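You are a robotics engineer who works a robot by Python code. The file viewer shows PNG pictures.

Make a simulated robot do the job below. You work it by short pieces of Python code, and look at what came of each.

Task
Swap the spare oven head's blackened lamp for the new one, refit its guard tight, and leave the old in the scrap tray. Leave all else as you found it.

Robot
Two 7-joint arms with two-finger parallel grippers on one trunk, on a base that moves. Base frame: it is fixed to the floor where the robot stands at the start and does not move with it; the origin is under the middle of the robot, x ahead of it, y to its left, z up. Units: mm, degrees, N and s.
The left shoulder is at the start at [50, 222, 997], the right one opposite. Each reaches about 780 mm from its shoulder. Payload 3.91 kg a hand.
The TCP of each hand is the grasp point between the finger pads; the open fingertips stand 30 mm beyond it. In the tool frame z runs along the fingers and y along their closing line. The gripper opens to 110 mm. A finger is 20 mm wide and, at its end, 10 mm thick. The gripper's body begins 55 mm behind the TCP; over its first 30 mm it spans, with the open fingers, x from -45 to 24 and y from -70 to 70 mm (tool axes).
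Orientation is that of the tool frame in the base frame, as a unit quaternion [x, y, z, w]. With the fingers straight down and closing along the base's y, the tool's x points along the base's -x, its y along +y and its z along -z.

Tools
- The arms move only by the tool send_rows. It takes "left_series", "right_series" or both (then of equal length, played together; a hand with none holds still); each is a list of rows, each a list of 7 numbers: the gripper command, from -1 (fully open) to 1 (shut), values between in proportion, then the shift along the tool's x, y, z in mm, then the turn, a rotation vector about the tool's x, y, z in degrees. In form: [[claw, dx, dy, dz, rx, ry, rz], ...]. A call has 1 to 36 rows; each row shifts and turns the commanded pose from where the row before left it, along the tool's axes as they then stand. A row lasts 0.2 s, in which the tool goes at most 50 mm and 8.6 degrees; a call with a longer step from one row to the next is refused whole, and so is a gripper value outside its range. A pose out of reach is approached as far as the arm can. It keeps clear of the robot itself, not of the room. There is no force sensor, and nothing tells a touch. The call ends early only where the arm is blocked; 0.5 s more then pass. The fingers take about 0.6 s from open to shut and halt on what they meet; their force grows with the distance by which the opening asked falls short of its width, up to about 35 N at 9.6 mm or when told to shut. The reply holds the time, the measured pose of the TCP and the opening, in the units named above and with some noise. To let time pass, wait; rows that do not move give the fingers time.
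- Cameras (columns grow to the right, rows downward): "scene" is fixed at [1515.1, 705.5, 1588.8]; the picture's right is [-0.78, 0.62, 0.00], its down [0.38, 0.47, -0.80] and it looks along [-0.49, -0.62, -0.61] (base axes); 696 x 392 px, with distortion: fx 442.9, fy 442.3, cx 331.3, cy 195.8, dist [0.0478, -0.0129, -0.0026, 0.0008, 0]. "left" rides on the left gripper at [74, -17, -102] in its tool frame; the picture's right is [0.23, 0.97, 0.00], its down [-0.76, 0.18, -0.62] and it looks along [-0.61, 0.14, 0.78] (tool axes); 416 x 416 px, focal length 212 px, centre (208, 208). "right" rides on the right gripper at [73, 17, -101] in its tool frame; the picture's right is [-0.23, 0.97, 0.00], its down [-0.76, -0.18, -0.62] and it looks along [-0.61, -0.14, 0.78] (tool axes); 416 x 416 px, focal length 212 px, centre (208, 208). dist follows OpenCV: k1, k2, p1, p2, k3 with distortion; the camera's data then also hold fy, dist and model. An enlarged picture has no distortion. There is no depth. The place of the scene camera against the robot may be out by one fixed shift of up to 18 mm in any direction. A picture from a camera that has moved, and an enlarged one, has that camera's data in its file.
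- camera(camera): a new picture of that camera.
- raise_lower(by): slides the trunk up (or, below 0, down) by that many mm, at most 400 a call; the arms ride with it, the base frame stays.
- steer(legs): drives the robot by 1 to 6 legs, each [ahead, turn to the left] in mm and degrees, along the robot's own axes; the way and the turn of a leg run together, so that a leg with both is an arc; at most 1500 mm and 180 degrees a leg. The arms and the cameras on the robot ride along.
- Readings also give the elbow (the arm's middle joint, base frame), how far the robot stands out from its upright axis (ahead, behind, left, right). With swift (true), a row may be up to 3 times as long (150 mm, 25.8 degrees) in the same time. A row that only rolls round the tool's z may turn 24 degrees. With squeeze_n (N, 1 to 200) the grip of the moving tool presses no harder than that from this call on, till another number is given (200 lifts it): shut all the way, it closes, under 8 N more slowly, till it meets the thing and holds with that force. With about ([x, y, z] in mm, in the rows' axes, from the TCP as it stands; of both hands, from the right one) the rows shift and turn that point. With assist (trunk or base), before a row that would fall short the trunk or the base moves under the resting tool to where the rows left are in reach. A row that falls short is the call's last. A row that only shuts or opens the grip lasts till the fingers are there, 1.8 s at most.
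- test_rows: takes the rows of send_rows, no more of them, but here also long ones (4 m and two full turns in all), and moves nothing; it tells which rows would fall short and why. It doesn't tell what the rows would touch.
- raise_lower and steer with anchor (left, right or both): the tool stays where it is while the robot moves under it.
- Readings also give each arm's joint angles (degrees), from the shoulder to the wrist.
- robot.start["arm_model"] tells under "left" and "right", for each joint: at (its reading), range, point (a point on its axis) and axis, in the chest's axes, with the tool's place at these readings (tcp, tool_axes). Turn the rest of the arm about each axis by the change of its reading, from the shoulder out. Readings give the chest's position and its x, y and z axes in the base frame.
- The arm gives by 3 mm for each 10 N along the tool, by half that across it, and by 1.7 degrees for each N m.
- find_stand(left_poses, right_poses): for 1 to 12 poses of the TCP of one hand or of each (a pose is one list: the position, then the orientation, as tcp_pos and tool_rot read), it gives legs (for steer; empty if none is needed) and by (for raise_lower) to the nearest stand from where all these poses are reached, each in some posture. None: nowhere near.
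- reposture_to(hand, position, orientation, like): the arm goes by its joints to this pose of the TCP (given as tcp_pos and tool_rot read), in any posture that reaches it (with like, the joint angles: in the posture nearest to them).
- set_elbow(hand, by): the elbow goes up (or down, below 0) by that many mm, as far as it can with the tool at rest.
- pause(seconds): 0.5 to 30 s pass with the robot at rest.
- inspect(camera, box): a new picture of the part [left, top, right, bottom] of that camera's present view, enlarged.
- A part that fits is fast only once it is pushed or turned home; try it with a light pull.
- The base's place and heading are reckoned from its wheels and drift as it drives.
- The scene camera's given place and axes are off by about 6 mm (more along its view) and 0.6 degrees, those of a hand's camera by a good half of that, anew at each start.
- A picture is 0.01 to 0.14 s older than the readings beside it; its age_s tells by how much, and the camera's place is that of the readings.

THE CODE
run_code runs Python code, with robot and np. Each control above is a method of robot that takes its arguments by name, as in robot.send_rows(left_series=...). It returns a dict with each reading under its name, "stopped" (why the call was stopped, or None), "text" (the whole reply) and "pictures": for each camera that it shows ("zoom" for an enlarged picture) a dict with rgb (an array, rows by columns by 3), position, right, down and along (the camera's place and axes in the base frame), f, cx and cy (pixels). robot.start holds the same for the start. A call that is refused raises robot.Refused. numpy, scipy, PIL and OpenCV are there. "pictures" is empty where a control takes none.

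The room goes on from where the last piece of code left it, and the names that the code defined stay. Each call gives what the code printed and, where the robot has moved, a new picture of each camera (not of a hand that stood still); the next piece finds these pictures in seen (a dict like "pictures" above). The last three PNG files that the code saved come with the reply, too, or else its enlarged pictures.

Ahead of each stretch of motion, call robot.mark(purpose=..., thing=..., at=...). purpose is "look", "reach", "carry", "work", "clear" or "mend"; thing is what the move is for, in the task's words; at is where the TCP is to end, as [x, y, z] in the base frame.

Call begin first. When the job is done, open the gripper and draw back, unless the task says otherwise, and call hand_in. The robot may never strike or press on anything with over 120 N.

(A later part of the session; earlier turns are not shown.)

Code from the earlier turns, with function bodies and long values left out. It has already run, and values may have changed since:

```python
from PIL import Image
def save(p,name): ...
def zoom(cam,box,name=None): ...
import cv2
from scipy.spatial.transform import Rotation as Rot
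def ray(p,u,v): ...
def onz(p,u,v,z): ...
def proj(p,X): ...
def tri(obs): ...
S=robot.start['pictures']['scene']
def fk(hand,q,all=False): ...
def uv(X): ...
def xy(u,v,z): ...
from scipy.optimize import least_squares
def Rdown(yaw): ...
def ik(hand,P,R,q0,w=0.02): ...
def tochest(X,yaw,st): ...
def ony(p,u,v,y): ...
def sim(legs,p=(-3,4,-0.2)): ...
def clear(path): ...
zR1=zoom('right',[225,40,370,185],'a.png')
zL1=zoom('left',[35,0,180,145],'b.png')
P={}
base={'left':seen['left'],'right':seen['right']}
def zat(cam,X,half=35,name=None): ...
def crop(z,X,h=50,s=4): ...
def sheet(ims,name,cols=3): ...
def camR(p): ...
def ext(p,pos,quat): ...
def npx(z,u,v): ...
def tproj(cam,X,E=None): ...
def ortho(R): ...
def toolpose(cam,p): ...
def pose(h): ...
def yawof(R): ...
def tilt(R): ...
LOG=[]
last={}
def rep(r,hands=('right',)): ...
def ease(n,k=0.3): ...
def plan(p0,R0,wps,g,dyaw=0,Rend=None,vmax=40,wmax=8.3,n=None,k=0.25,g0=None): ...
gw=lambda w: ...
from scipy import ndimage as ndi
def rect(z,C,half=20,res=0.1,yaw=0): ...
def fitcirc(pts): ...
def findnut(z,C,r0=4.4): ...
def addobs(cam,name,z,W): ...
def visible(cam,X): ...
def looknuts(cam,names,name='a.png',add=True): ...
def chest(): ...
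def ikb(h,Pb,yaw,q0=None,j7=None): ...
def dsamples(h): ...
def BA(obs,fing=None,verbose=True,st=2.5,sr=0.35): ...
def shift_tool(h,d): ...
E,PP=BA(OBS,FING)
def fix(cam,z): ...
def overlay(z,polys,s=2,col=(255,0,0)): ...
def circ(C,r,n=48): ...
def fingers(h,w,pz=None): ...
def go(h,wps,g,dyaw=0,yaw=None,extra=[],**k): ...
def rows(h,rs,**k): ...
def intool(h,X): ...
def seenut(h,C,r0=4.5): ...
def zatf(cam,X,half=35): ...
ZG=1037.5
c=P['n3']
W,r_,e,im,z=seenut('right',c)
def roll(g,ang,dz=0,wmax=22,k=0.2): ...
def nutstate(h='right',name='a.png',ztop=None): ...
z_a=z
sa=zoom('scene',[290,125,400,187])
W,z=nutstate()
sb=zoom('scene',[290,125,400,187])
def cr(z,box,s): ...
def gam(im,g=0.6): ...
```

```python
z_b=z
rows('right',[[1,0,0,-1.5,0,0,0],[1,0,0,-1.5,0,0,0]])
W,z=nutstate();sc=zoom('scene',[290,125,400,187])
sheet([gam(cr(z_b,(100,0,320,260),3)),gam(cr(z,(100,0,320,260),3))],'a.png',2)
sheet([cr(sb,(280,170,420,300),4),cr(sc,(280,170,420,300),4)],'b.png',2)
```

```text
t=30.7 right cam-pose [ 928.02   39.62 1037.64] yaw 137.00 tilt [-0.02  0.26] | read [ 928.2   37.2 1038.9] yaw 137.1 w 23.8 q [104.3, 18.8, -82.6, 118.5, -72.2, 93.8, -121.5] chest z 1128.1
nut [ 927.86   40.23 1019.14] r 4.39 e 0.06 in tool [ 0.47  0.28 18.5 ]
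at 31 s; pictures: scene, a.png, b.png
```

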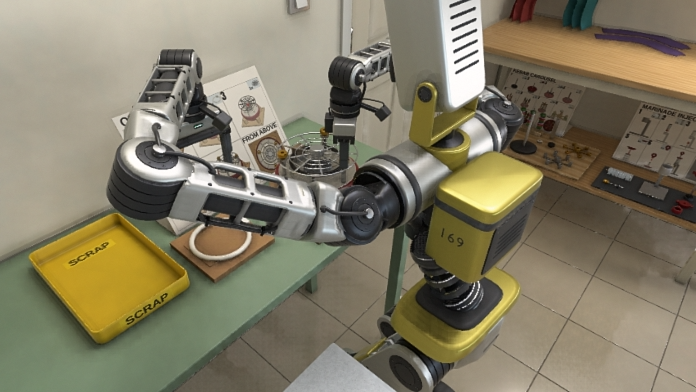

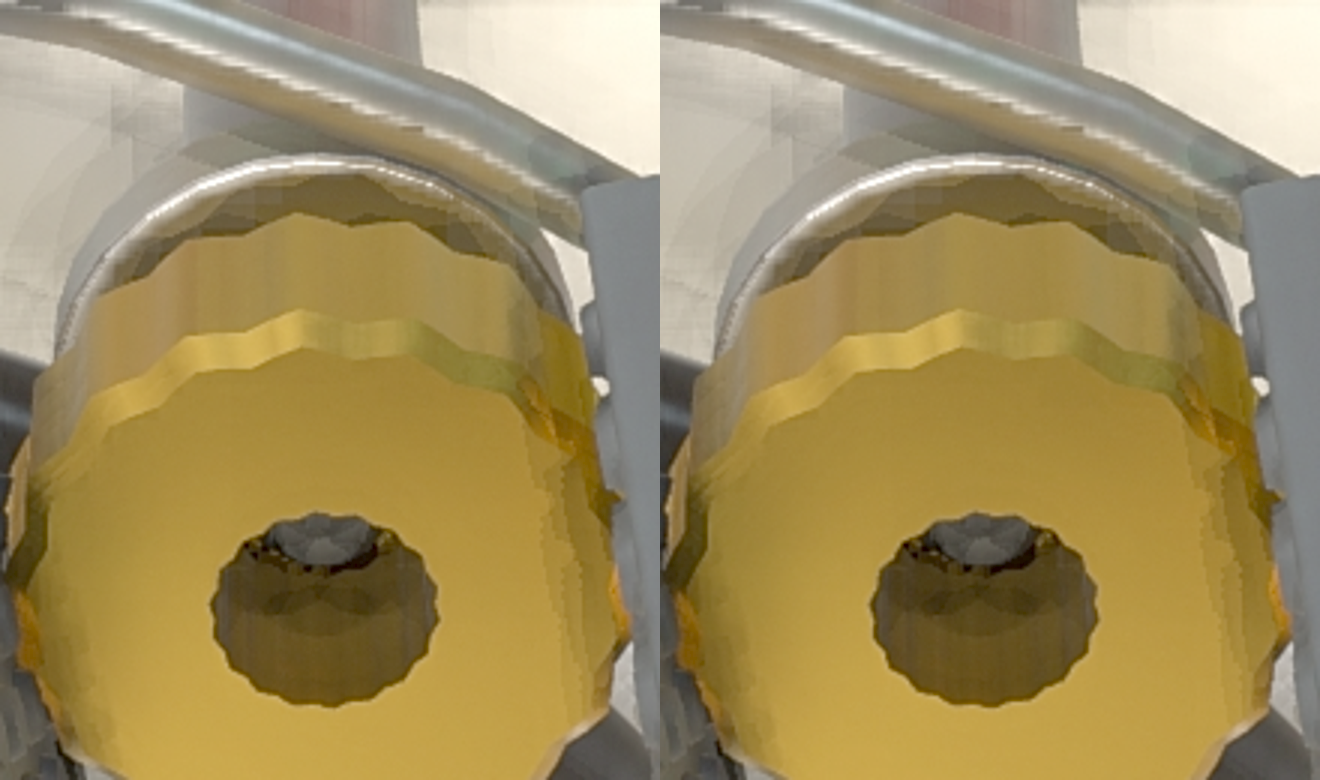

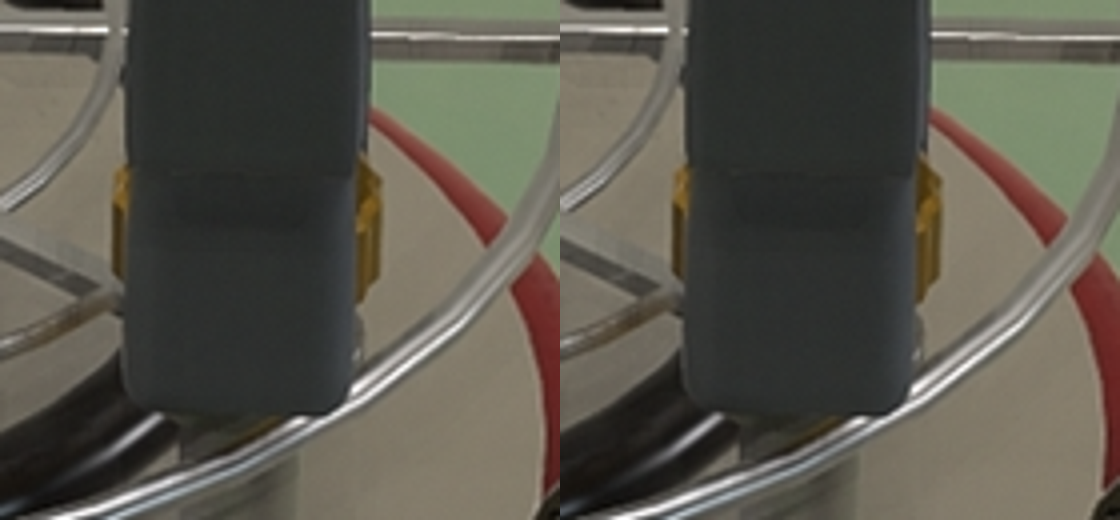

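```python
for a in (-40,-50,-70,-90):
    print(a,robot.test_rows(right_series=[[1,0,0,0,0,0,a/4]]*4)['text'])
for a in (310,330,350):
    print(a,robot.test_rows(right_series=[[0,0,0,0,0,0,a/20]]*20)['text'])
```

```text
-40 every row is in reach
-50 every row is in reach
-70 right hand would fall short: row 4 (row 4: joint 6, 7 at its end (1 is at the shoulder); short by 2.0 mm and 14.0 degrees; another posture of the arm reaches the last pose; with assist the robot looks for a place from which the rows are in reach)
-90 right hand would fall short: row 3, 4 (row 3: joint 6, 7 at its end (1 is at the shoulder); short by 0.0 mm and 12.0 degrees; another posture of the arm reaches the last pose; with assist the robot looks for a place from which the rows are in reach)
310 every row is in reach
330 every row is in reach
350 every row is in reach
at 31 s; pictures: scene
```

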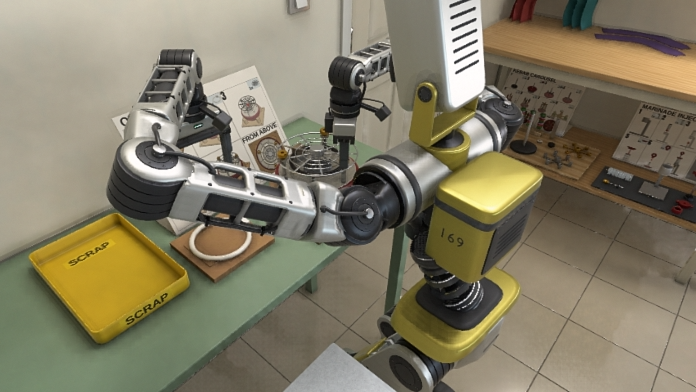

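```python
GO=gw(35)
rows('right',[[1,0,0,3,0,0,0],[GO,0,0,0,0,0,0]]+roll(GO,320,wmax=23.5,k=0.15))
W,z=nutstate()
sheet([gam(cr(z_a,(100,0,320,260),3)),gam(cr(z,(100,0,320,260),3))],'a.png',2)
```

```text
t=34.9 right cam-pose [ 929.57   36.38 1040.13] yaw 176.91 tilt [-0.26 -0.05] | read [ 928.9   37.7 1038.6] yaw 176.9 w 34.9 q [153.7, 5.0, -127.4, 118.3, -30.2, 52.8, 165.5] chest z 1128.4
Traceback (most recent call last):
  File "code25", line 10, in nutstate
    W,r_,e,im,z=seenut(h,C);print('nut',W,'r %.2f e %.2f'%(r_,e),'in tool',intool(h,W));return W,z
                ~~~~~~^^^^^
  File "code24", line 11, in seenut
    z=fix(h,zatf(h,C));W,r,e,im=findnut(z,C,r0);return W,r,e,im,z
                                ~~~~~~~^^^^^^^^
  File "code18", line 28, in findnut
    cc,e=fitcirc(np.array(pts));c=cc[:2]
         ~~~~~~~^^^^^^^^^^^^^^^
  File "code18", line 10, in fitcirc
    x,y=pts.T;c=np.linalg.lstsq(np.c_[2*x,2*y,np.ones(len(x))],x*x+y*y,rcond=None)[0];r=np.sqrt(c[2]+c[0]**2+c[1]**2)
    ^^^
ValueError: not enough values to unpack (expected 2, got 0)
at 35 s; pictures: scene, right, 160_zoom.png
```

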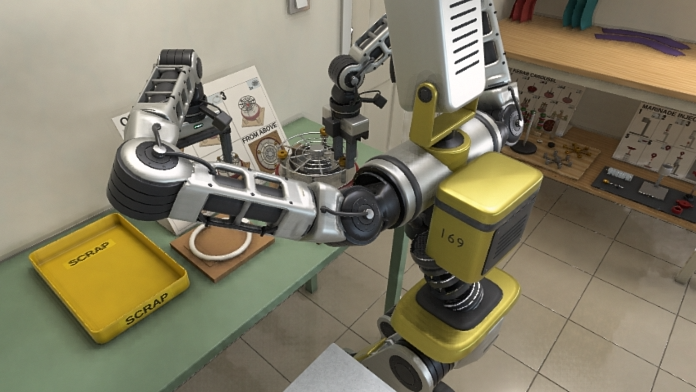

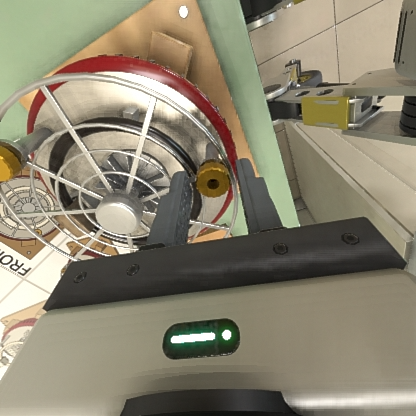

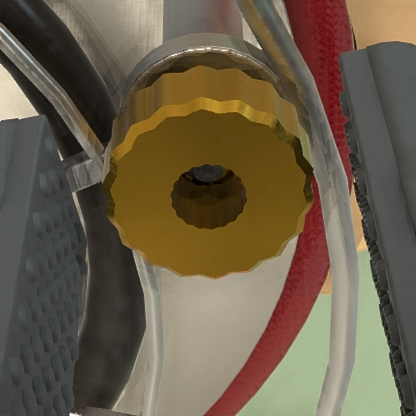

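```python
CMD={'right':(np.array([928.6,37.6,1038.5]),Rot.from_rotvec([-0.1,-0.05,0],degrees=True).as_matrix()@Rdown(176.9)),
     'left':(np.array([1239.3,-41.0,1100.1]),Rdown(94.2))}
RES={'right':[],'left':[]}
campose=pose
def pose(h): return CMD[h][0].copy(),CMD[h][1].copy()
def advance(pz,rs):
    p,R=pz
    for a in rs: p=p+R@np.array(a[1:4]);R=R@Rot.from_rotvec(a[4:7],degrees=True).as_matrix()
    return p,R
def rep(r,hands=('right',)):
    last.update(r)
    if r['stopped']: print('STOPPED',r['stopped'],r['text'][:400])
    for h in hands:
        p,R=CMD[h];pc,Rc=campose(h);pq=np.array(r[h+'_tcp_pos']);Rq=Rot.from_quat(r[h+'_tool_rot']).as_matrix()
        e=lambda Q:Rot.from_matrix(Q@R.T).as_rotvec(degrees=True)
        RES[h].append(np.r_[r['time'],pc-p,pq-p,e(Rc),e(Rq)])
        print(f"t={r['time']} {h} cmd {p} yaw {yawof(R):.1f} | cam {pc-p} {e(Rc)} | read {pq-p} {e(Rq)} | w {r[h+'_width']} q {r[h+'_joint angles']}")
def send(right=None,left=None,**k):
    a={}
    for h,rs in (('right',right),('left',left)):
        if rs is not None:a[h+'_series']=[[float(x) for x in b] for b in rs]
    r=robot.send_rows(**a,**k);hs=[]
    for h,rs in (('right',right),('left',left)):
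        if rs is not None: CMD[h]=advance(CMD[h],rs);hs.append(h)
    rep(r,hs);return r
def rows(h,rs,**k): return send(**{h:rs},**k)
def go(h,wps,g,dyaw=0,yaw=None,extra=[],pre=[],**k):
    p,R=advance(pose(h),pre)
    if yaw is not None: dyaw=(yaw-yawof(R)+180)%360-180
    return rows(h,pre+plan(p,R,wps,g,dyaw=dyaw,**k)+extra)
def fix(cam,z,pz=None):
    p,R=pz or pose(cam);t,Rc=E[cam];Rw=R@Rc
    return dict(z,position=p+R@t,right=Rw[:,0],down=Rw[:,1],along=Rw[:,2])
def findnut(z,C,r0=4.4):
    C=np.array(C,float)
    im,X=rect(z,C,24);f=im.astype(float);lf=np.log(f+12)
    m=(f[...,0]-f[...,2]>0.42*f[...,0])&(f[...,0]>f[...,1])&(f[...,0]>40)&(f[...,1]>0.5*f[...,0])
    gi=np.log(f[...,0]+10)-0.8*np.maximum(0,(f[...,2]+1)/(f[...,0]+1)-0.45)*3
    yy,xx=np.mgrid[-110:111,-110:111]*0.1;rr=np.hypot(xx,yy)
    k=((rr>r0+.6)&(rr<10)).astype(float);k/=k.sum();k2=(rr<r0-.4).astype(float);k2/=k2.sum()
    sc=cv2.filter2D(gi,-1,k-k2)+3*cv2.filter2D(m.astype(float),-1,k);sc[:90]=sc[-90:]=-9;sc[:,:90]=sc[:,-90:]=-9
    i,j=np.unravel_index(np.argmax(sc),sc.shape);c=np.array([j,i],float)
    for it in range(4):
        an=np.linspace(0,2*np.pi,72,endpoint=False);rs=np.arange((r0-1.6)*10,(r0+2.4)*10,.5)
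        pr=np.stack([ndi.map_coordinates(f[...,ch],[c[1]+np.outer(np.sin(an),rs),c[0]+np.outer(np.cos(an),rs)],order=1) for ch in range(3)],-1)
        ref=pr[:,-8:].mean(1,keepdims=True);d=np.linalg.norm(pr-ref,axis=2);pts=[]
        for a,dd in zip(an,d):
            th=max(0.45*np.percentile(dd,80),8);ii=np.where(dd>th)[0]
            if len(ii):pts.append(c+rs[ii[-1]]*np.array([np.cos(a),np.sin(a)]))
        if len(pts)<10: cc=np.r_[c,0];e=99;break
        cc,e=fitcirc(np.array(pts));c=cc[:2]
    W=np.array([C[0]+(c[0]+.5)*.1-24,C[1]-((c[1]+.5)*.1-24),C[2]])
    v=im.copy();cv2.circle(v,(int(c[0]*16),int(c[1]*16)),int(cc[2]*16),(0,0,255),1,cv2.LINE_AA,4);cv2.circle(v,(int(c[0]*16),int(c[1]*16)),125*16,(255,0,0),1,cv2.LINE_AA,4)
    return W,cc[2]*.1,e*.1,Image.fromarray(v).resize((320,320))
BOX=[178,151,248,221]
def inhand(dz=18.5,h='right'):
    p,R=pose(h);z=fix(h,zoom(h,BOX));W,r_,e,im=findnut(z,p+R@np.array([0,0,dz]));print(' nut in tool',intool(h,W),'r %.2f e %.2f'%(r_,e),'world',W);return z
print((208-z_a['cx'])/z_a['f']*212+208,(208-z_a['cy'])/z_a['f']*212+208)
z=inhand()
robot.mark(purpose='work',thing='guard nut (near): unscrew',at=[928.6,37.6,1041])
rows('right',[[1,0,0,0,0,0,0]]+roll(1,-350,dz=-3.2,wmax=23.5,k=0.15))
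z_c=inhand()
sheet([gam(cr(z,(100,0,320,260),3)),gam(cr(z_c,(100,0,320,260),3))],'a.png',2)
```

```text
213.00468961131867 185.97599554884349
 nut in tool [ 1.35  0.53 18.5 ] r 4.37 e 0.03 world [ 927.3    38.17 1020.  ]
t=39.3 right cmd [ 928.6    37.61 1041.7 ] yaw 166.9 | cam [ 0.21  0.52 -2.72] [0.18 0.24 0.25] | read [-0.7  -0.31 -2.  ] [0.23 0.15 0.24] | w 23.3 q [101.9, 18.4, -79.6, 118.3, -73.2, 96.9, -150.9]
 nut in tool [ 1.14  0.39 18.5 ] r 4.37 e 0.05 world [ 927.59   38.21 1023.2 ]
at 39 s; pictures: scene, right, a.png
```

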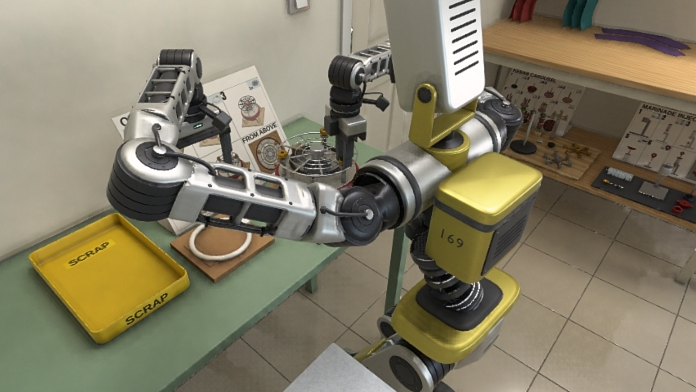

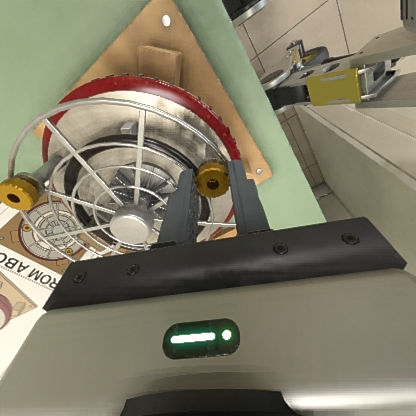

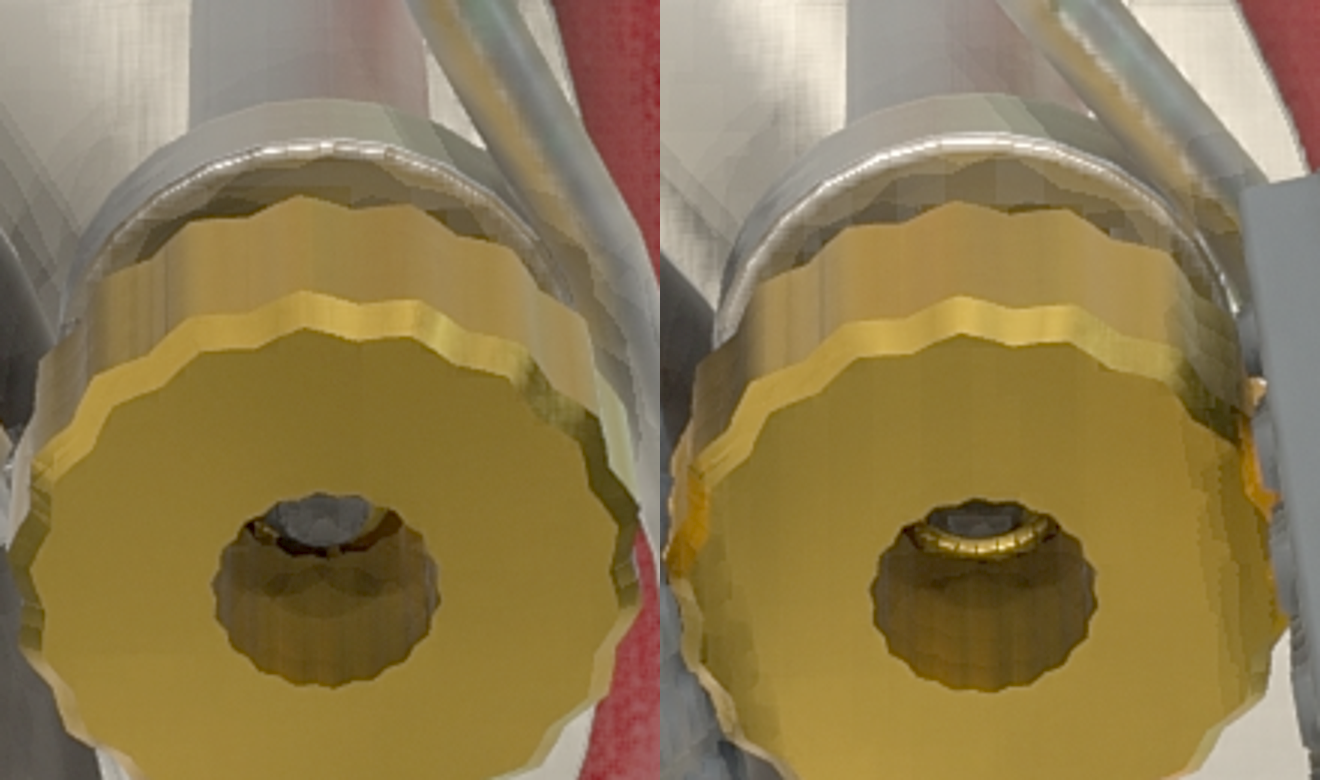

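```python
def rewind(ang,dz,h='right',g=None):
    g=GO if g is None else g
    return rows(h,[[1,0,0,dz,0,0,0],[g,0,0,0,0,0,0]]+roll(g,ang,wmax=23.5,k=0.15))
rewind(350,2.8);z=inhand()
rows('right',[[1,0,0,0,0,0,0]]+roll(1,-350,dz=-3.5,wmax=23.5,k=0.15))
z_c=inhand()
sheet([gam(cr(z,(100,0,320,260),3)),gam(cr(z_c,(100,0,320,260),3))],'a.png',2)
```

```text
t=43.9 right cmd [ 928.6   37.6 1038.9] yaw 176.9 | cam [-1.    1.8   0.79] [0.03 0.03 0.14] | read [-0.5  1.4 -0.5] [-0.02 -0.06  0.12] | w 34.7 q [152.5, 6.2, -126.2, 118.6, -32.4, 53.4, 167.4]
 nut in tool [ 0.11 -0.19 18.5 ] r 4.42 e 0.07 world [ 928.5    37.38 1020.4 ]
t=48.3 right cmd [ 928.6    37.61 1042.4 ] yaw 166.9 | cam [-0.84  1.38 -1.44] [0.14 0.27 0.44] | read [-0.6  -0.01 -3.1 ] [0.23 0.15 0.47] | w 23.9 q [100.7, 18.2, -78.5, 118.2, -73.8, 98.1, -150.8]
 nut in tool [-0.03  0.23 18.5 ] r 4.43 e 0.05 world [ 928.69   37.8  1023.9 ]
at 48 s; pictures: scene, a.png
```

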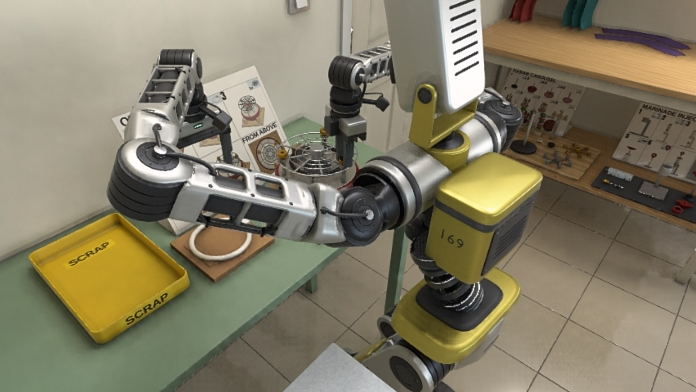

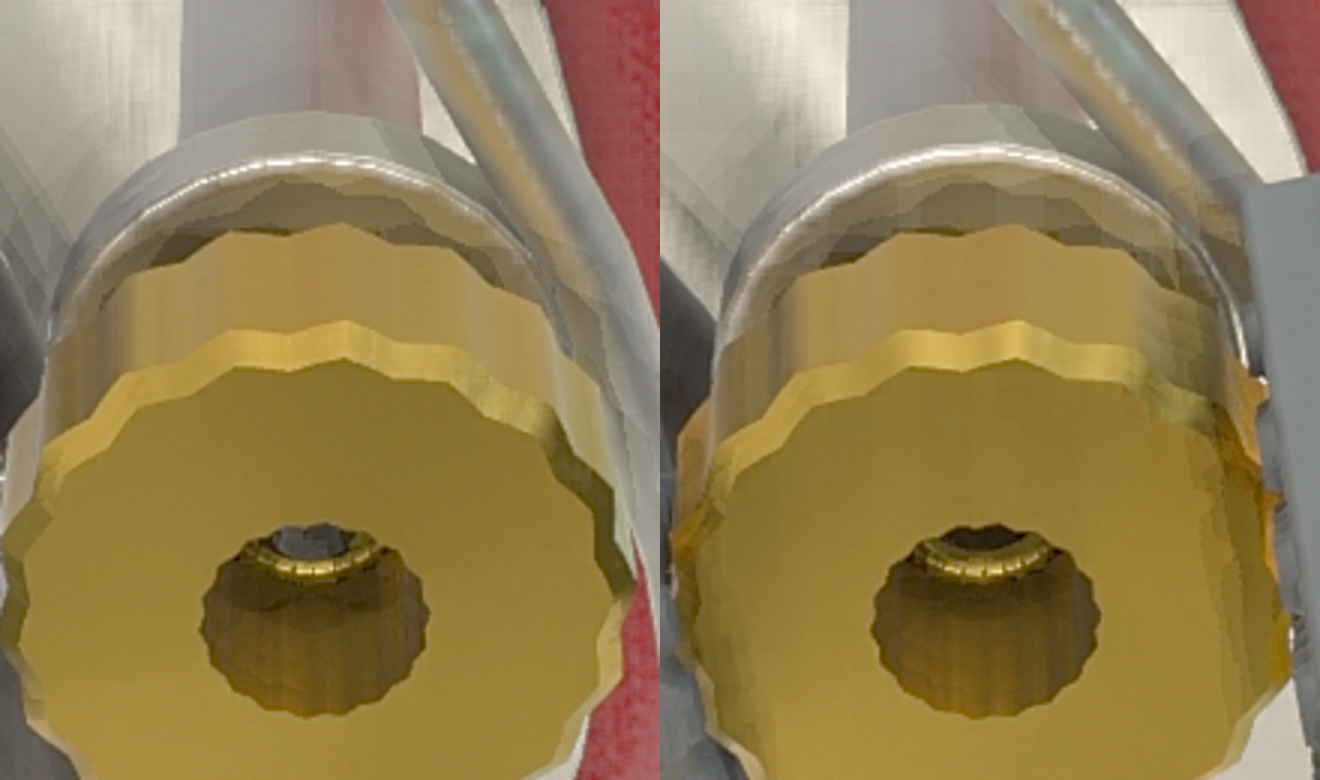

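```python
rewind(350,2.8);z=inhand();sd=zoom('scene',[290,125,400,187])
rows('right',[[1,0,0,0,0,0,0]]+roll(1,-350,dz=-3.7,wmax=23.5,k=0.15))
z_c=inhand();se=zoom('scene',[290,125,400,187])
sheet([gam(cr(z,(100,0,320,260),3)),gam(cr(z_c,(100,0,320,260),3))],'a.png',2)
sheet([cr(s_,(295,180,385,290),5) for s_ in (sa,sd,se)],'b.png',3)
```

```text
t=52.8 right cmd [ 928.6   37.6 1039.6] yaw 176.9 | cam [ 1.1   0.54 -1.76] [-0.05 -0.07  0.21] | read [ 0.4  0.8 -0.4] [-0.02 -0.18  0.24] | w 35.0 q [151.5, 6.9, -125.4, 118.6, -33.7, 53.9, 168.4]
 nut in tool [ 0.08  0.16 18.5 ] r 4.45 e 0.05 world [ 928.55   37.73 1021.1 ]
t=57.2 right cmd [ 928.6    37.61 1043.3 ] yaw 166.9 | cam [-0.96 -0.01 -1.09] [ 0.02 -0.14  0.37] | read [ 0.    0.29 -2.6 ] [ 0.07 -0.18  0.24] | w 23.2 q [100.0, 18.2, -77.6, 118.4, -74.2, 98.7, -150.4]
 nut in tool [-0.26  0.11 18.5 ] r 4.46 e 0.06 world [ 928.89   37.63 1024.8 ]
at 57 s; pictures: scene, a.png, b.png
```

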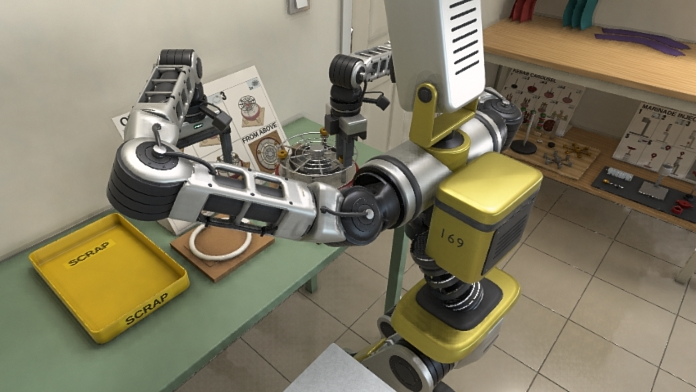

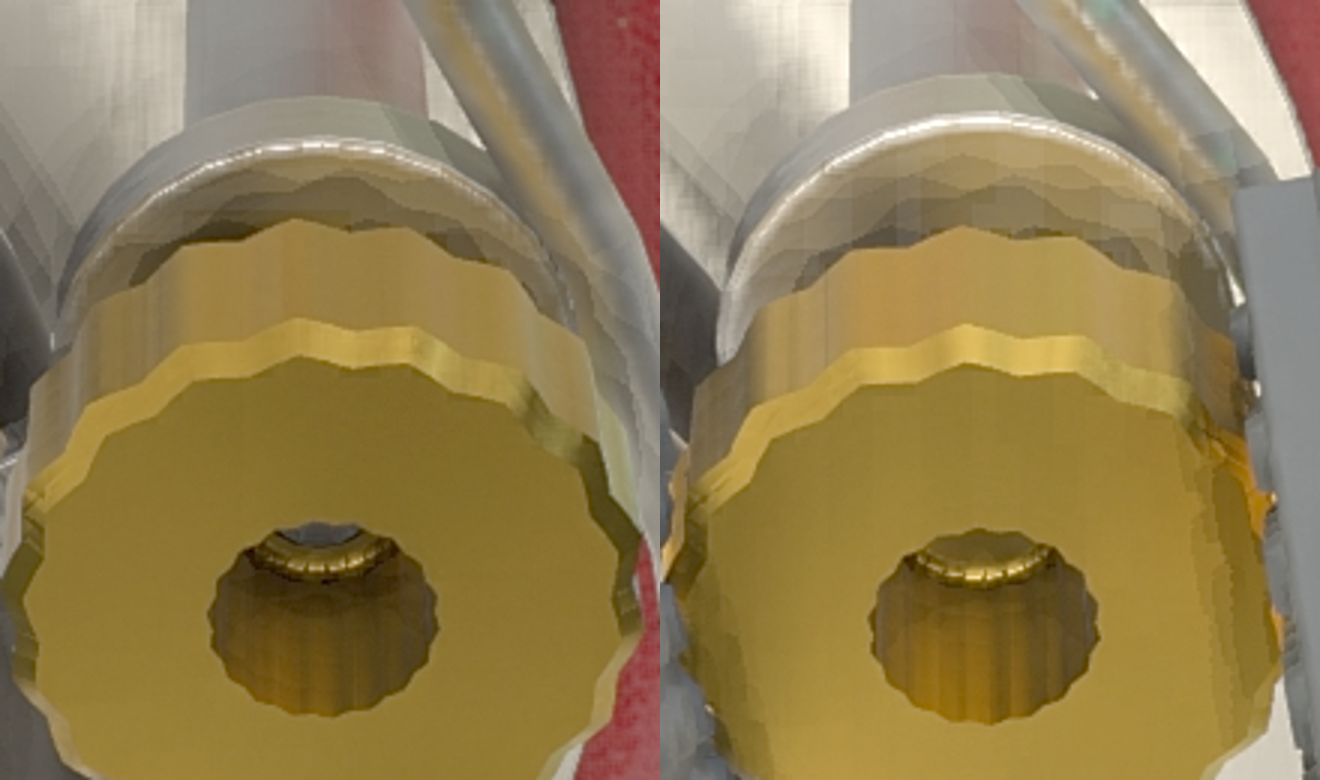

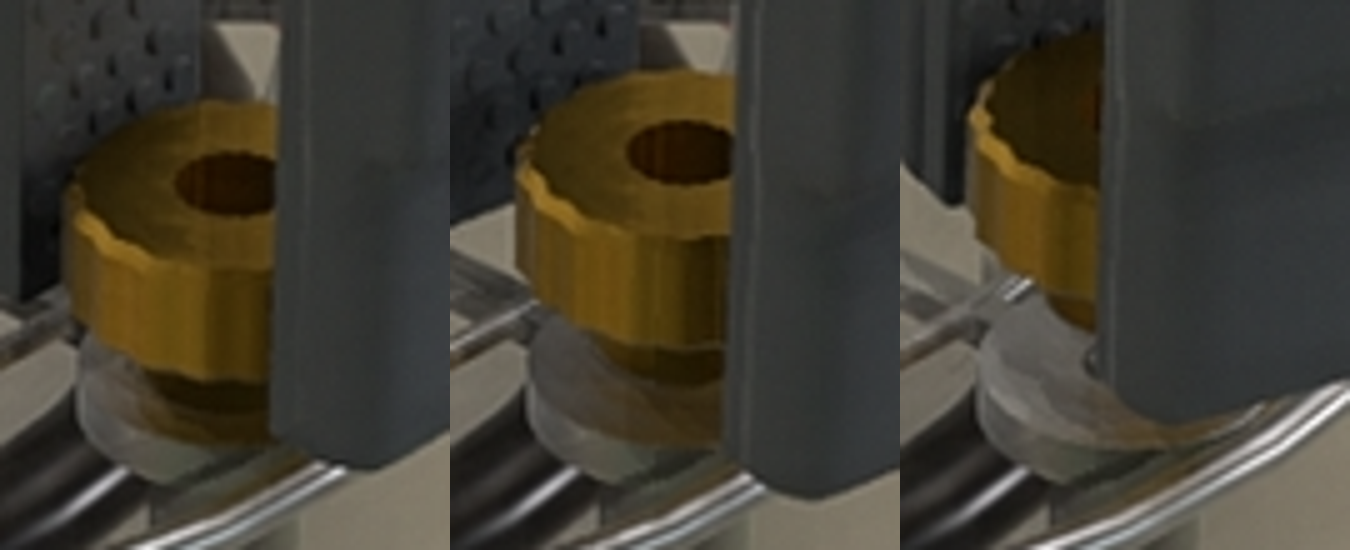

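```python
zs1=zoom('scene',[250,115,385,245],'a.png')
zr1=fix('right',zoom('right',[120,0,200,80],'b.png'));zr2=fix('right',zoom('right',[220,130,300,210],'c.png'))
```

```text
at 57 s; pictures: a.png, b.png, c.png
```

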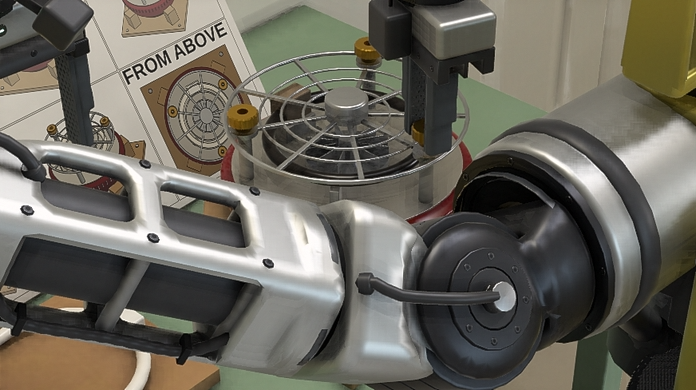

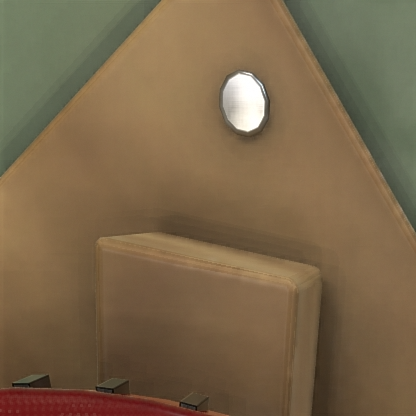

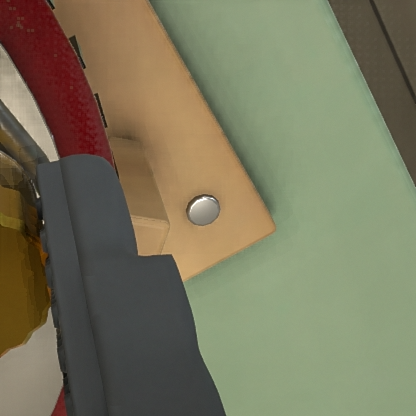

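```python
P['n3']=np.array([928.5,37.6,1018.2])
def scam(z,x):
    R=Rot.from_rotvec(x[3:6],degrees=True).as_matrix();c=np.array([940,-50,1000.])
    return dict(z,position=c+R@(np.array(z['position'])-c)+x[:3],right=R@z['right'],down=R@z['down'],along=R@z['along'])
pl1=toolpose('left',zL1);zL1f=fix('left',zL1,pl1);zR1f=fix('right',zR1,toolpose('right',zR1))
def f(x):
    s=scam(zs1,x);zs_=x[6];A=np.r_[x[7:9],zs_];B=np.r_[x[9:11],zs_];C=np.r_[x[11:13],zs_]
    o=[x[:3]/[30,30,12],x[3:6]/[.4,.4,1.2]]
    for n,px in (('n1',(368,44)),('n2',(241,111)),('n3',(427,133))):o.append((proj(s,P[n])[0]-px)/1.5)
    for X,px in ((A,(514,239)),(B,(355,357)),(C,(182,250))):o.append((proj(s,X)[0]-px)/1.0)
    o+= [(proj(zr1,A)[0]-(245,103))/4,(proj(zr2,B)[0]-(203,209))/3,(proj(zL1f,B)[0]-(407,35))/2,(proj(zL1f,C)[0]-(397,339))/2]
    return np.concatenate(o)
s=least_squares(f,[0,0,0,0,0,0,860,820,30,1030,60,1060,-150]);print(s.x,s.fun,np.sqrt(np.diag(np.linalg.inv(s.jac.T@s.jac))));XS=s.x[:6]
sf=scam(zs1,XS)
def vert(z,X,u,v):
    o,d=ray(z,u,v);t=((X[:2]-o[:2])@d[:2])/(d[:2]@d[:2]);return (o+t*d)[2]
cn=onz(zr2,275,230,s.x[6]-2);print(cn,vert(sf,cn,354,377),vert(sf,cn,354,389))
for px,px2 in (((539,237),(538,249)),((154,256),(156,266))):
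    X=onz(sf,*px,s.x[6]-2);print(X,vert(sf,X,*px2))
print('table corner',onz(scam(S,XS),431,176,845),onz(scam(S,XS),306,116,845),onz(fix('right',base['right'],toolpose('right',base['right'])),110,77,845))
```

```text
[ -20.85    1.57  -11.62    0.19    0.05   -0.77  863.96  822.79   39.26
 1027.93   71.78 1060.88 -133.36] [-0.69  0.05 -0.97  0.47  0.11 -0.64  0.08 -0.33  0.28  0.53 -0.69 -0.22
  0.22  0.44  0.06 -0.44 -0.01  0.1  -0.28  0.12  0.17 -0.02  0.36  0.01
 -0.11  0.07] [2.94 3.65 2.92 0.29 0.27 0.35 1.36 0.62 0.72 0.79 0.62 1.24 1.61]
[1045.19   88.77  861.96] 864.1731299570366 851.2668749291244
[801.25  48.79 861.96] 848.3991039455412
[1083.31 -143.82  861.96] 850.668330829712
table corner [611.79  61.13 845.  ] [ 669.61 -467.77  845.  ] [604.48  59.43 845.  ]
at 57 s; pictures: none, as the robot has not moved
```

```python
SPOT={'n3':np.array([712,10.]),'n1':np.array([732,-110.]),'n2':np.array([722,-50.])}
sp=SPOT['n3'];robot.mark(purpose='carry',thing='guard nut (near)',at=[sp[0],sp[1],884])
p,R=pose('right')
up=[[1,0,0,-d,0,0,0] for d in (3,7,10)]
p1,R1=advance((p,R),up)
rs=up+plan(p1,R1,[[p1[0],p1[1],1085],[sp[0]+20,sp[1],1075],[sp[0],sp[1],960],[sp[0],sp[1],888]],1,dyaw=-57,vmax=42)
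print(len(rs),robot.test_rows(right_series=rs)['text'])
rows('right',rs);z=inhand();z2=zoom('right',[120,100,300,280],'a.png')
```

```text
16 every row is in reach
t=60.7 right cmd [712.  10. 888.] yaw 109.9 | cam [-1.    0.62 -3.19] [0.24 0.13 0.58] | read [-1.3 -1.4 -2.3] [0.23 0.12 0.62] | w 0.0 q [76.9, 68.2, -88.2, 135.3, -100.7, 86.3, -128.8]
 nut in tool [-5.67  6.53 18.5 ] r 5.80 e 0.20 world [720.07   6.89 869.5 ]
at 61 s; pictures: scene, right, a.png
```

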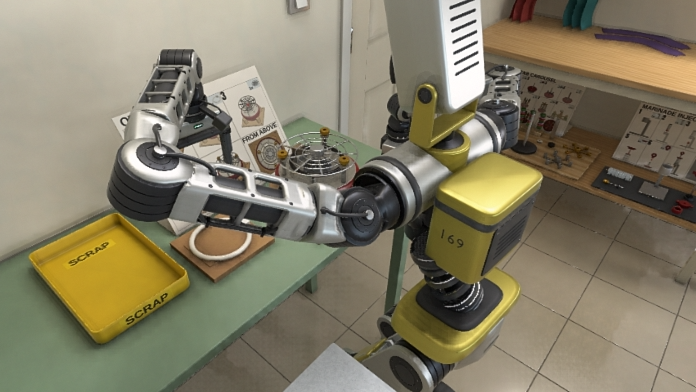

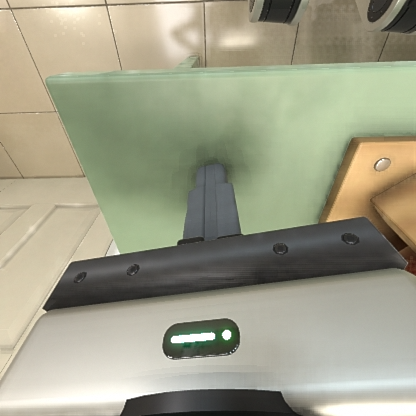

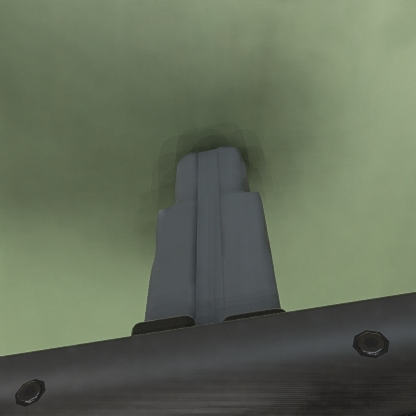

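```python
sf_=zoom('scene',[290,125,400,187],'a.png')
sheet([cr(s_,(295,170,385,290),4) for s_ in (sa,sd,se,sf_)],'b.png',4)
for x in RES['right']:print(x)
```

```text
[39.3   0.21  0.52 -2.72 -0.7  -0.31 -2.    0.18  0.24  0.25  0.23  0.15
  0.24]
[43.9  -1.    1.8   0.79 -0.5   1.4  -0.5   0.03  0.03  0.14 -0.02 -0.06
  0.12]
[48.3  -0.84  1.38 -1.44 -0.6  -0.01 -3.1   0.14  0.27  0.44  0.23  0.15
  0.47]
[52.8   1.1   0.54 -1.76  0.4   0.8  -0.4  -0.05 -0.07  0.21 -0.02 -0.18
  0.24]
[57.2  -0.96 -0.01 -1.09  0.    0.29 -2.6   0.02 -0.14  0.37  0.07 -0.18
  0.24]
[60.7  -1.    0.62 -3.19 -1.3  -1.4  -2.3   0.24  0.13  0.58  0.23  0.12
  0.62]
at 61 s; pictures: a.png, b.png
```

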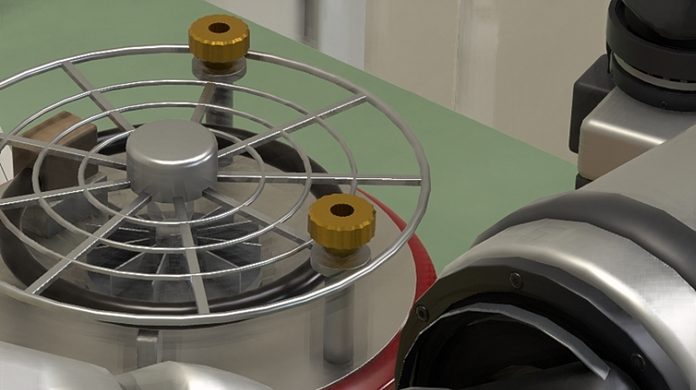

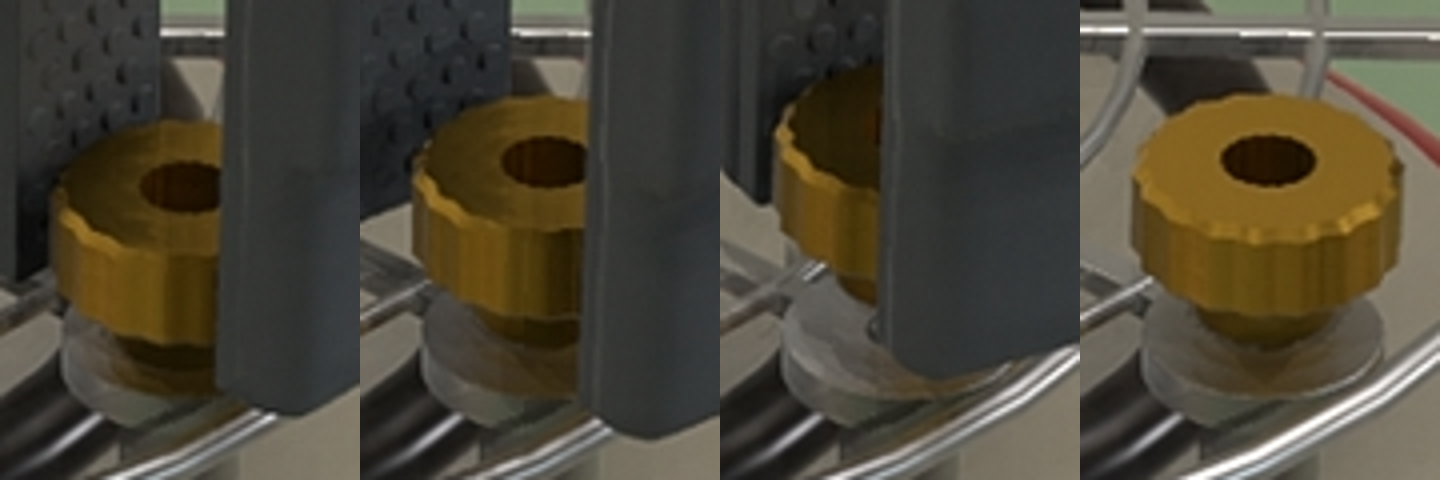

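```python
c=P['n3'];robot.mark(purpose='mend',thing='guard nut (near)',at=[c[0],c[1],1040])
p,R=pose('right')
rs=plan(p,R,[[p[0],p[1],960],[p[0]+20,p[1],1085],[c[0],c[1],1090],[c[0],c[1],1060]],gw(42),dyaw=-50,vmax=42)
print(len(rs),robot.test_rows(right_series=rs)['text'])
rows('right',rs)
W,r_,e,im,z=seenut('right',[c[0],c[1],1021.0]);print(W,r_,e,intool('right',W));overlay(z,[circ(W,12.5)]).save('a.png')
```

```text
13 every row is in reach
t=63.6 right cmd [ 928.5   37.6 1060. ] yaw 59.9 | cam [ 1.17  3.16 -3.62] [ 0.33 -0.05  0.28] | read [-0.5  1.1 -3.4] [ 0.21 -0.14  0.26] | w 42.3 q [108.5, 18.8, -82.7, 117.2, -68.0, 93.4, -45.7]
[ 927.03   33.75 1021.  ] 4.4933995329860545 0.05535606804570073 [-4.07  0.66 39.  ]
at 64 s; pictures: scene, right, a.png
```

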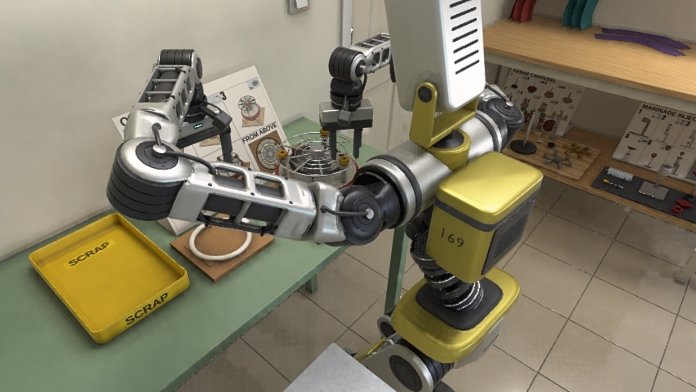

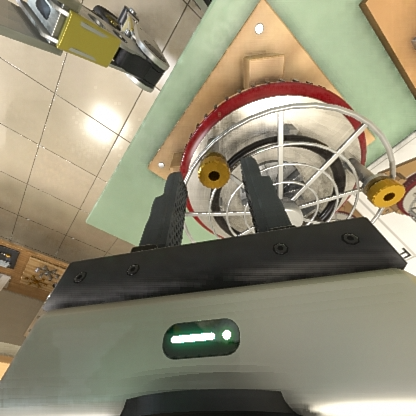

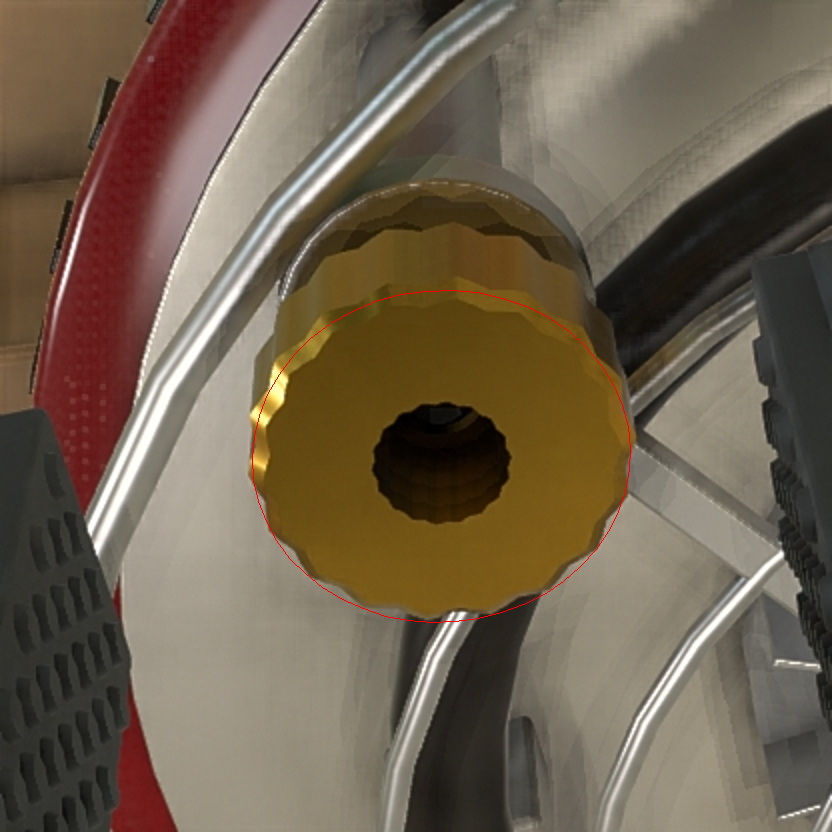

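```python
print(last['text'])
zs=scam(zoom('scene',[290,115,400,177]),XS)
overlay(zs,fingers('right',42.3)+[circ([*P['n3'][:2],1021.0],12.5),circ(P['n1'],12.5)]).save('a.png')
```

```text
time: 63.6
left_tcp_pos: [1239.7, -41.6, 1098.7]
left_tool_rot: [0.681, 0.733, -0.001, 0.0]
left_width: 110.0
left_joint angles: [142.4, 57.3, -125.0, 105.6, 117.7, -94.2, 40.7]
left_elbow: [1396.9, 198.3, 1259.8]
right_tcp_pos: [928.0, 38.7, 1056.6]
right_tool_rot: [0.865, 0.501, 0.002, -0.001]
right_width: 42.3
right_joint angles: [108.5, 18.8, -82.7, 117.2, -68.0, 93.4, -45.7]
right_elbow: [647.1, -11.8, 1221.2]
right joints allow a turn about the tool's z of: [270.0, -130.0]
trunk travel left (down, up): [-369.0, 113.0]
robot x, y, heading: [922.4, 330.4, -85.8]
stands out: [442.0, 293.0, 536.0, 354.0]
chest position: [920.2, 329.6, 1128.5]
chest axes: [[0.0751, -0.9972, -0.0001], [0.9972, 0.0751, 0.0], [0.0, -0.0001, 1.0]]
at 64 s; pictures: a.png
```

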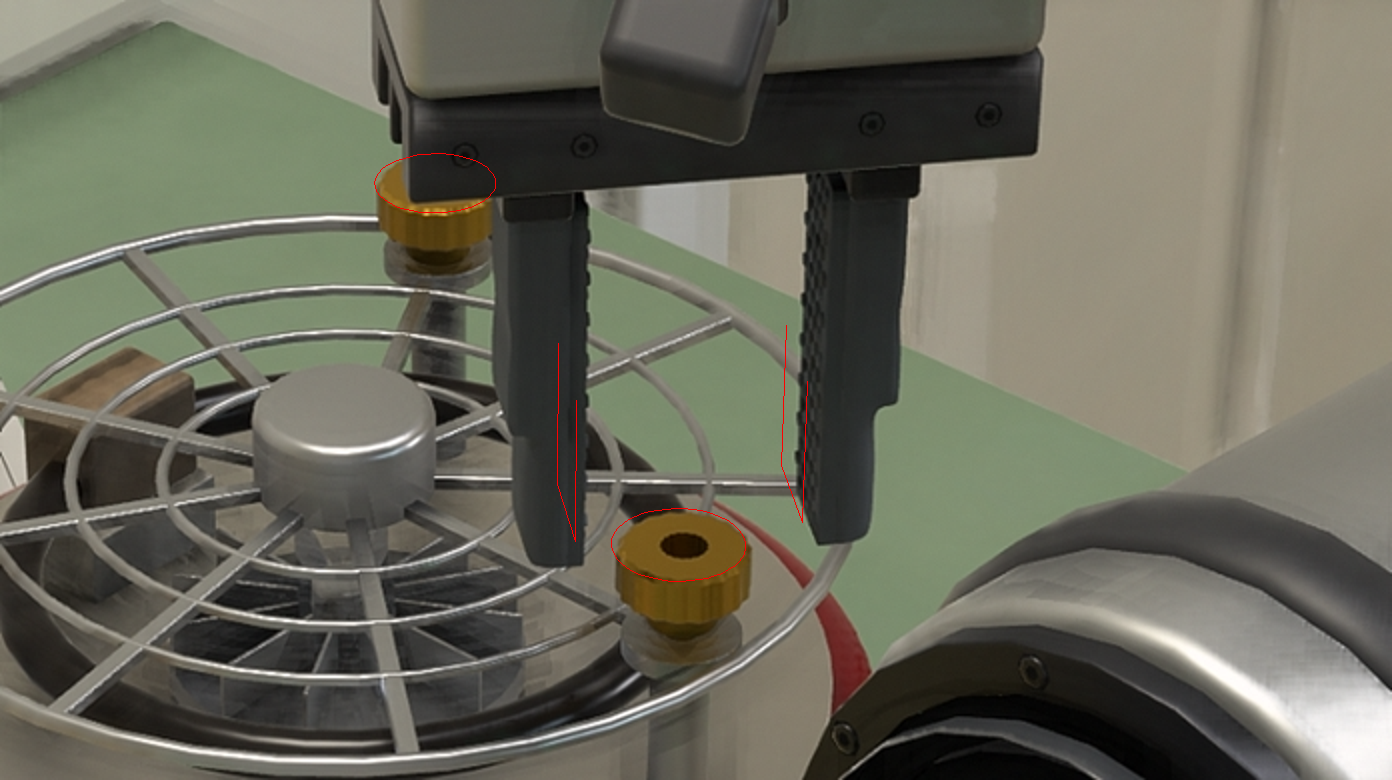

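```python
def recal(h,dp,dr=(0,0,0)):
    p,R=CMD[h];CMD[h]=(p+np.array(dp,float),Rot.from_rotvec(dr,degrees=True).as_matrix()@R)
recal('right',[0.7,2.6,-3.2],[0.25,-0.08,0.27])
W,r_,e,im,z=seenut('right',[c[0],c[1],1021.0]);print(W,r_)
go('right',[[W[0],W[1],1050],[W[0],W[1],1039.5]],gw(35),vmax=10)
z=inhand()
```

```text
[ 928.96   37.92 1021.  ] 4.389345091733468
t=64.5 right cmd [ 928.96   37.92 1039.5 ] yaw 60.2 | cam [-0.59 -0.55 -0.84] [-0.08  0.27  0.07] | read [-1.06 -0.02 -0.8 ] [-0.17  0.3  -0.01] | w 35.2 q [106.8, 19.0, -84.6, 118.3, -70.9, 92.1, -45.6]
 nut in tool [ 0.83  0.38 18.5 ] r 4.42 e 0.05 world [ 929.7    38.46 1021.  ]
at 64 s; pictures: scene, right, 201_zoom.png, 204_zoom.png
```

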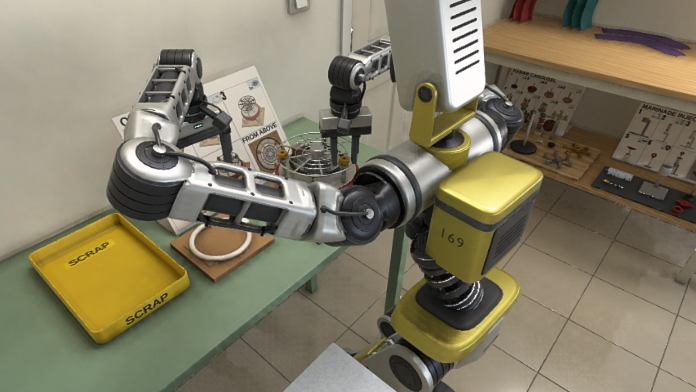

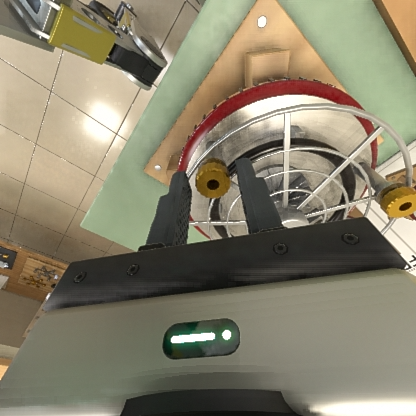

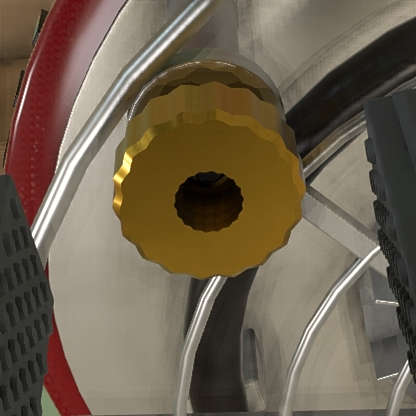

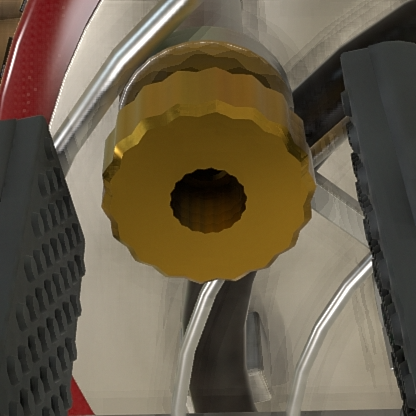

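```python
def stage(tag=''):
    z=inhand();s=zoom('scene',[290,125,400,187]);HIST.append((z,s));return z
HIST=[]
def showhist(k=4,box=(295,150,385,290)):
    H=HIST[-k:];sheet([gam(cr(z,(90,0,330,300),2)) for z,s in H],'a.png',min(4,len(H)));sheet([cr(s,box,4) for z,s in H],'b.png',min(4,len(H)))
rows('right',[[1,0,0,0,0,0,0]]);stage()
rows('right',[[1,0,0,-1.25,0,0,0]]*2);stage();showhist()
```

```text
t=65.0 right cmd [ 928.96   37.92 1039.5 ] yaw 60.2 | cam [-0.62 -0.56 -0.72] [-0.09  0.29  0.07] | read [-1.16 -0.12 -0.7 ] [-0.17  0.3  -0.01] | w 23.6 q [106.8, 19.0, -84.6, 118.2, -70.9, 92.2, -45.6]
 nut in tool [ 1.24  0.21 18.5 ] r 4.41 e 0.06 world [ 929.77   38.9  1021.  ]
t=65.8 right cmd [ 928.96   37.92 1042.  ] yaw 60.2 | cam [-1.7  -1.    0.98] [0.04 0.2  0.04] | read [-1.46 -0.92  0.5 ] [-0.17  0.3  -0.01] | w 23.6 q [107.0, 19.2, -84.3, 118.0, -70.5, 92.4, -45.8]
 nut in tool [ 1.24  0.22 18.5 ] r 4.42 e 0.07 world [ 929.77   38.89 1023.5 ]
at 66 s; pictures: scene, right, a.png, b.png
```

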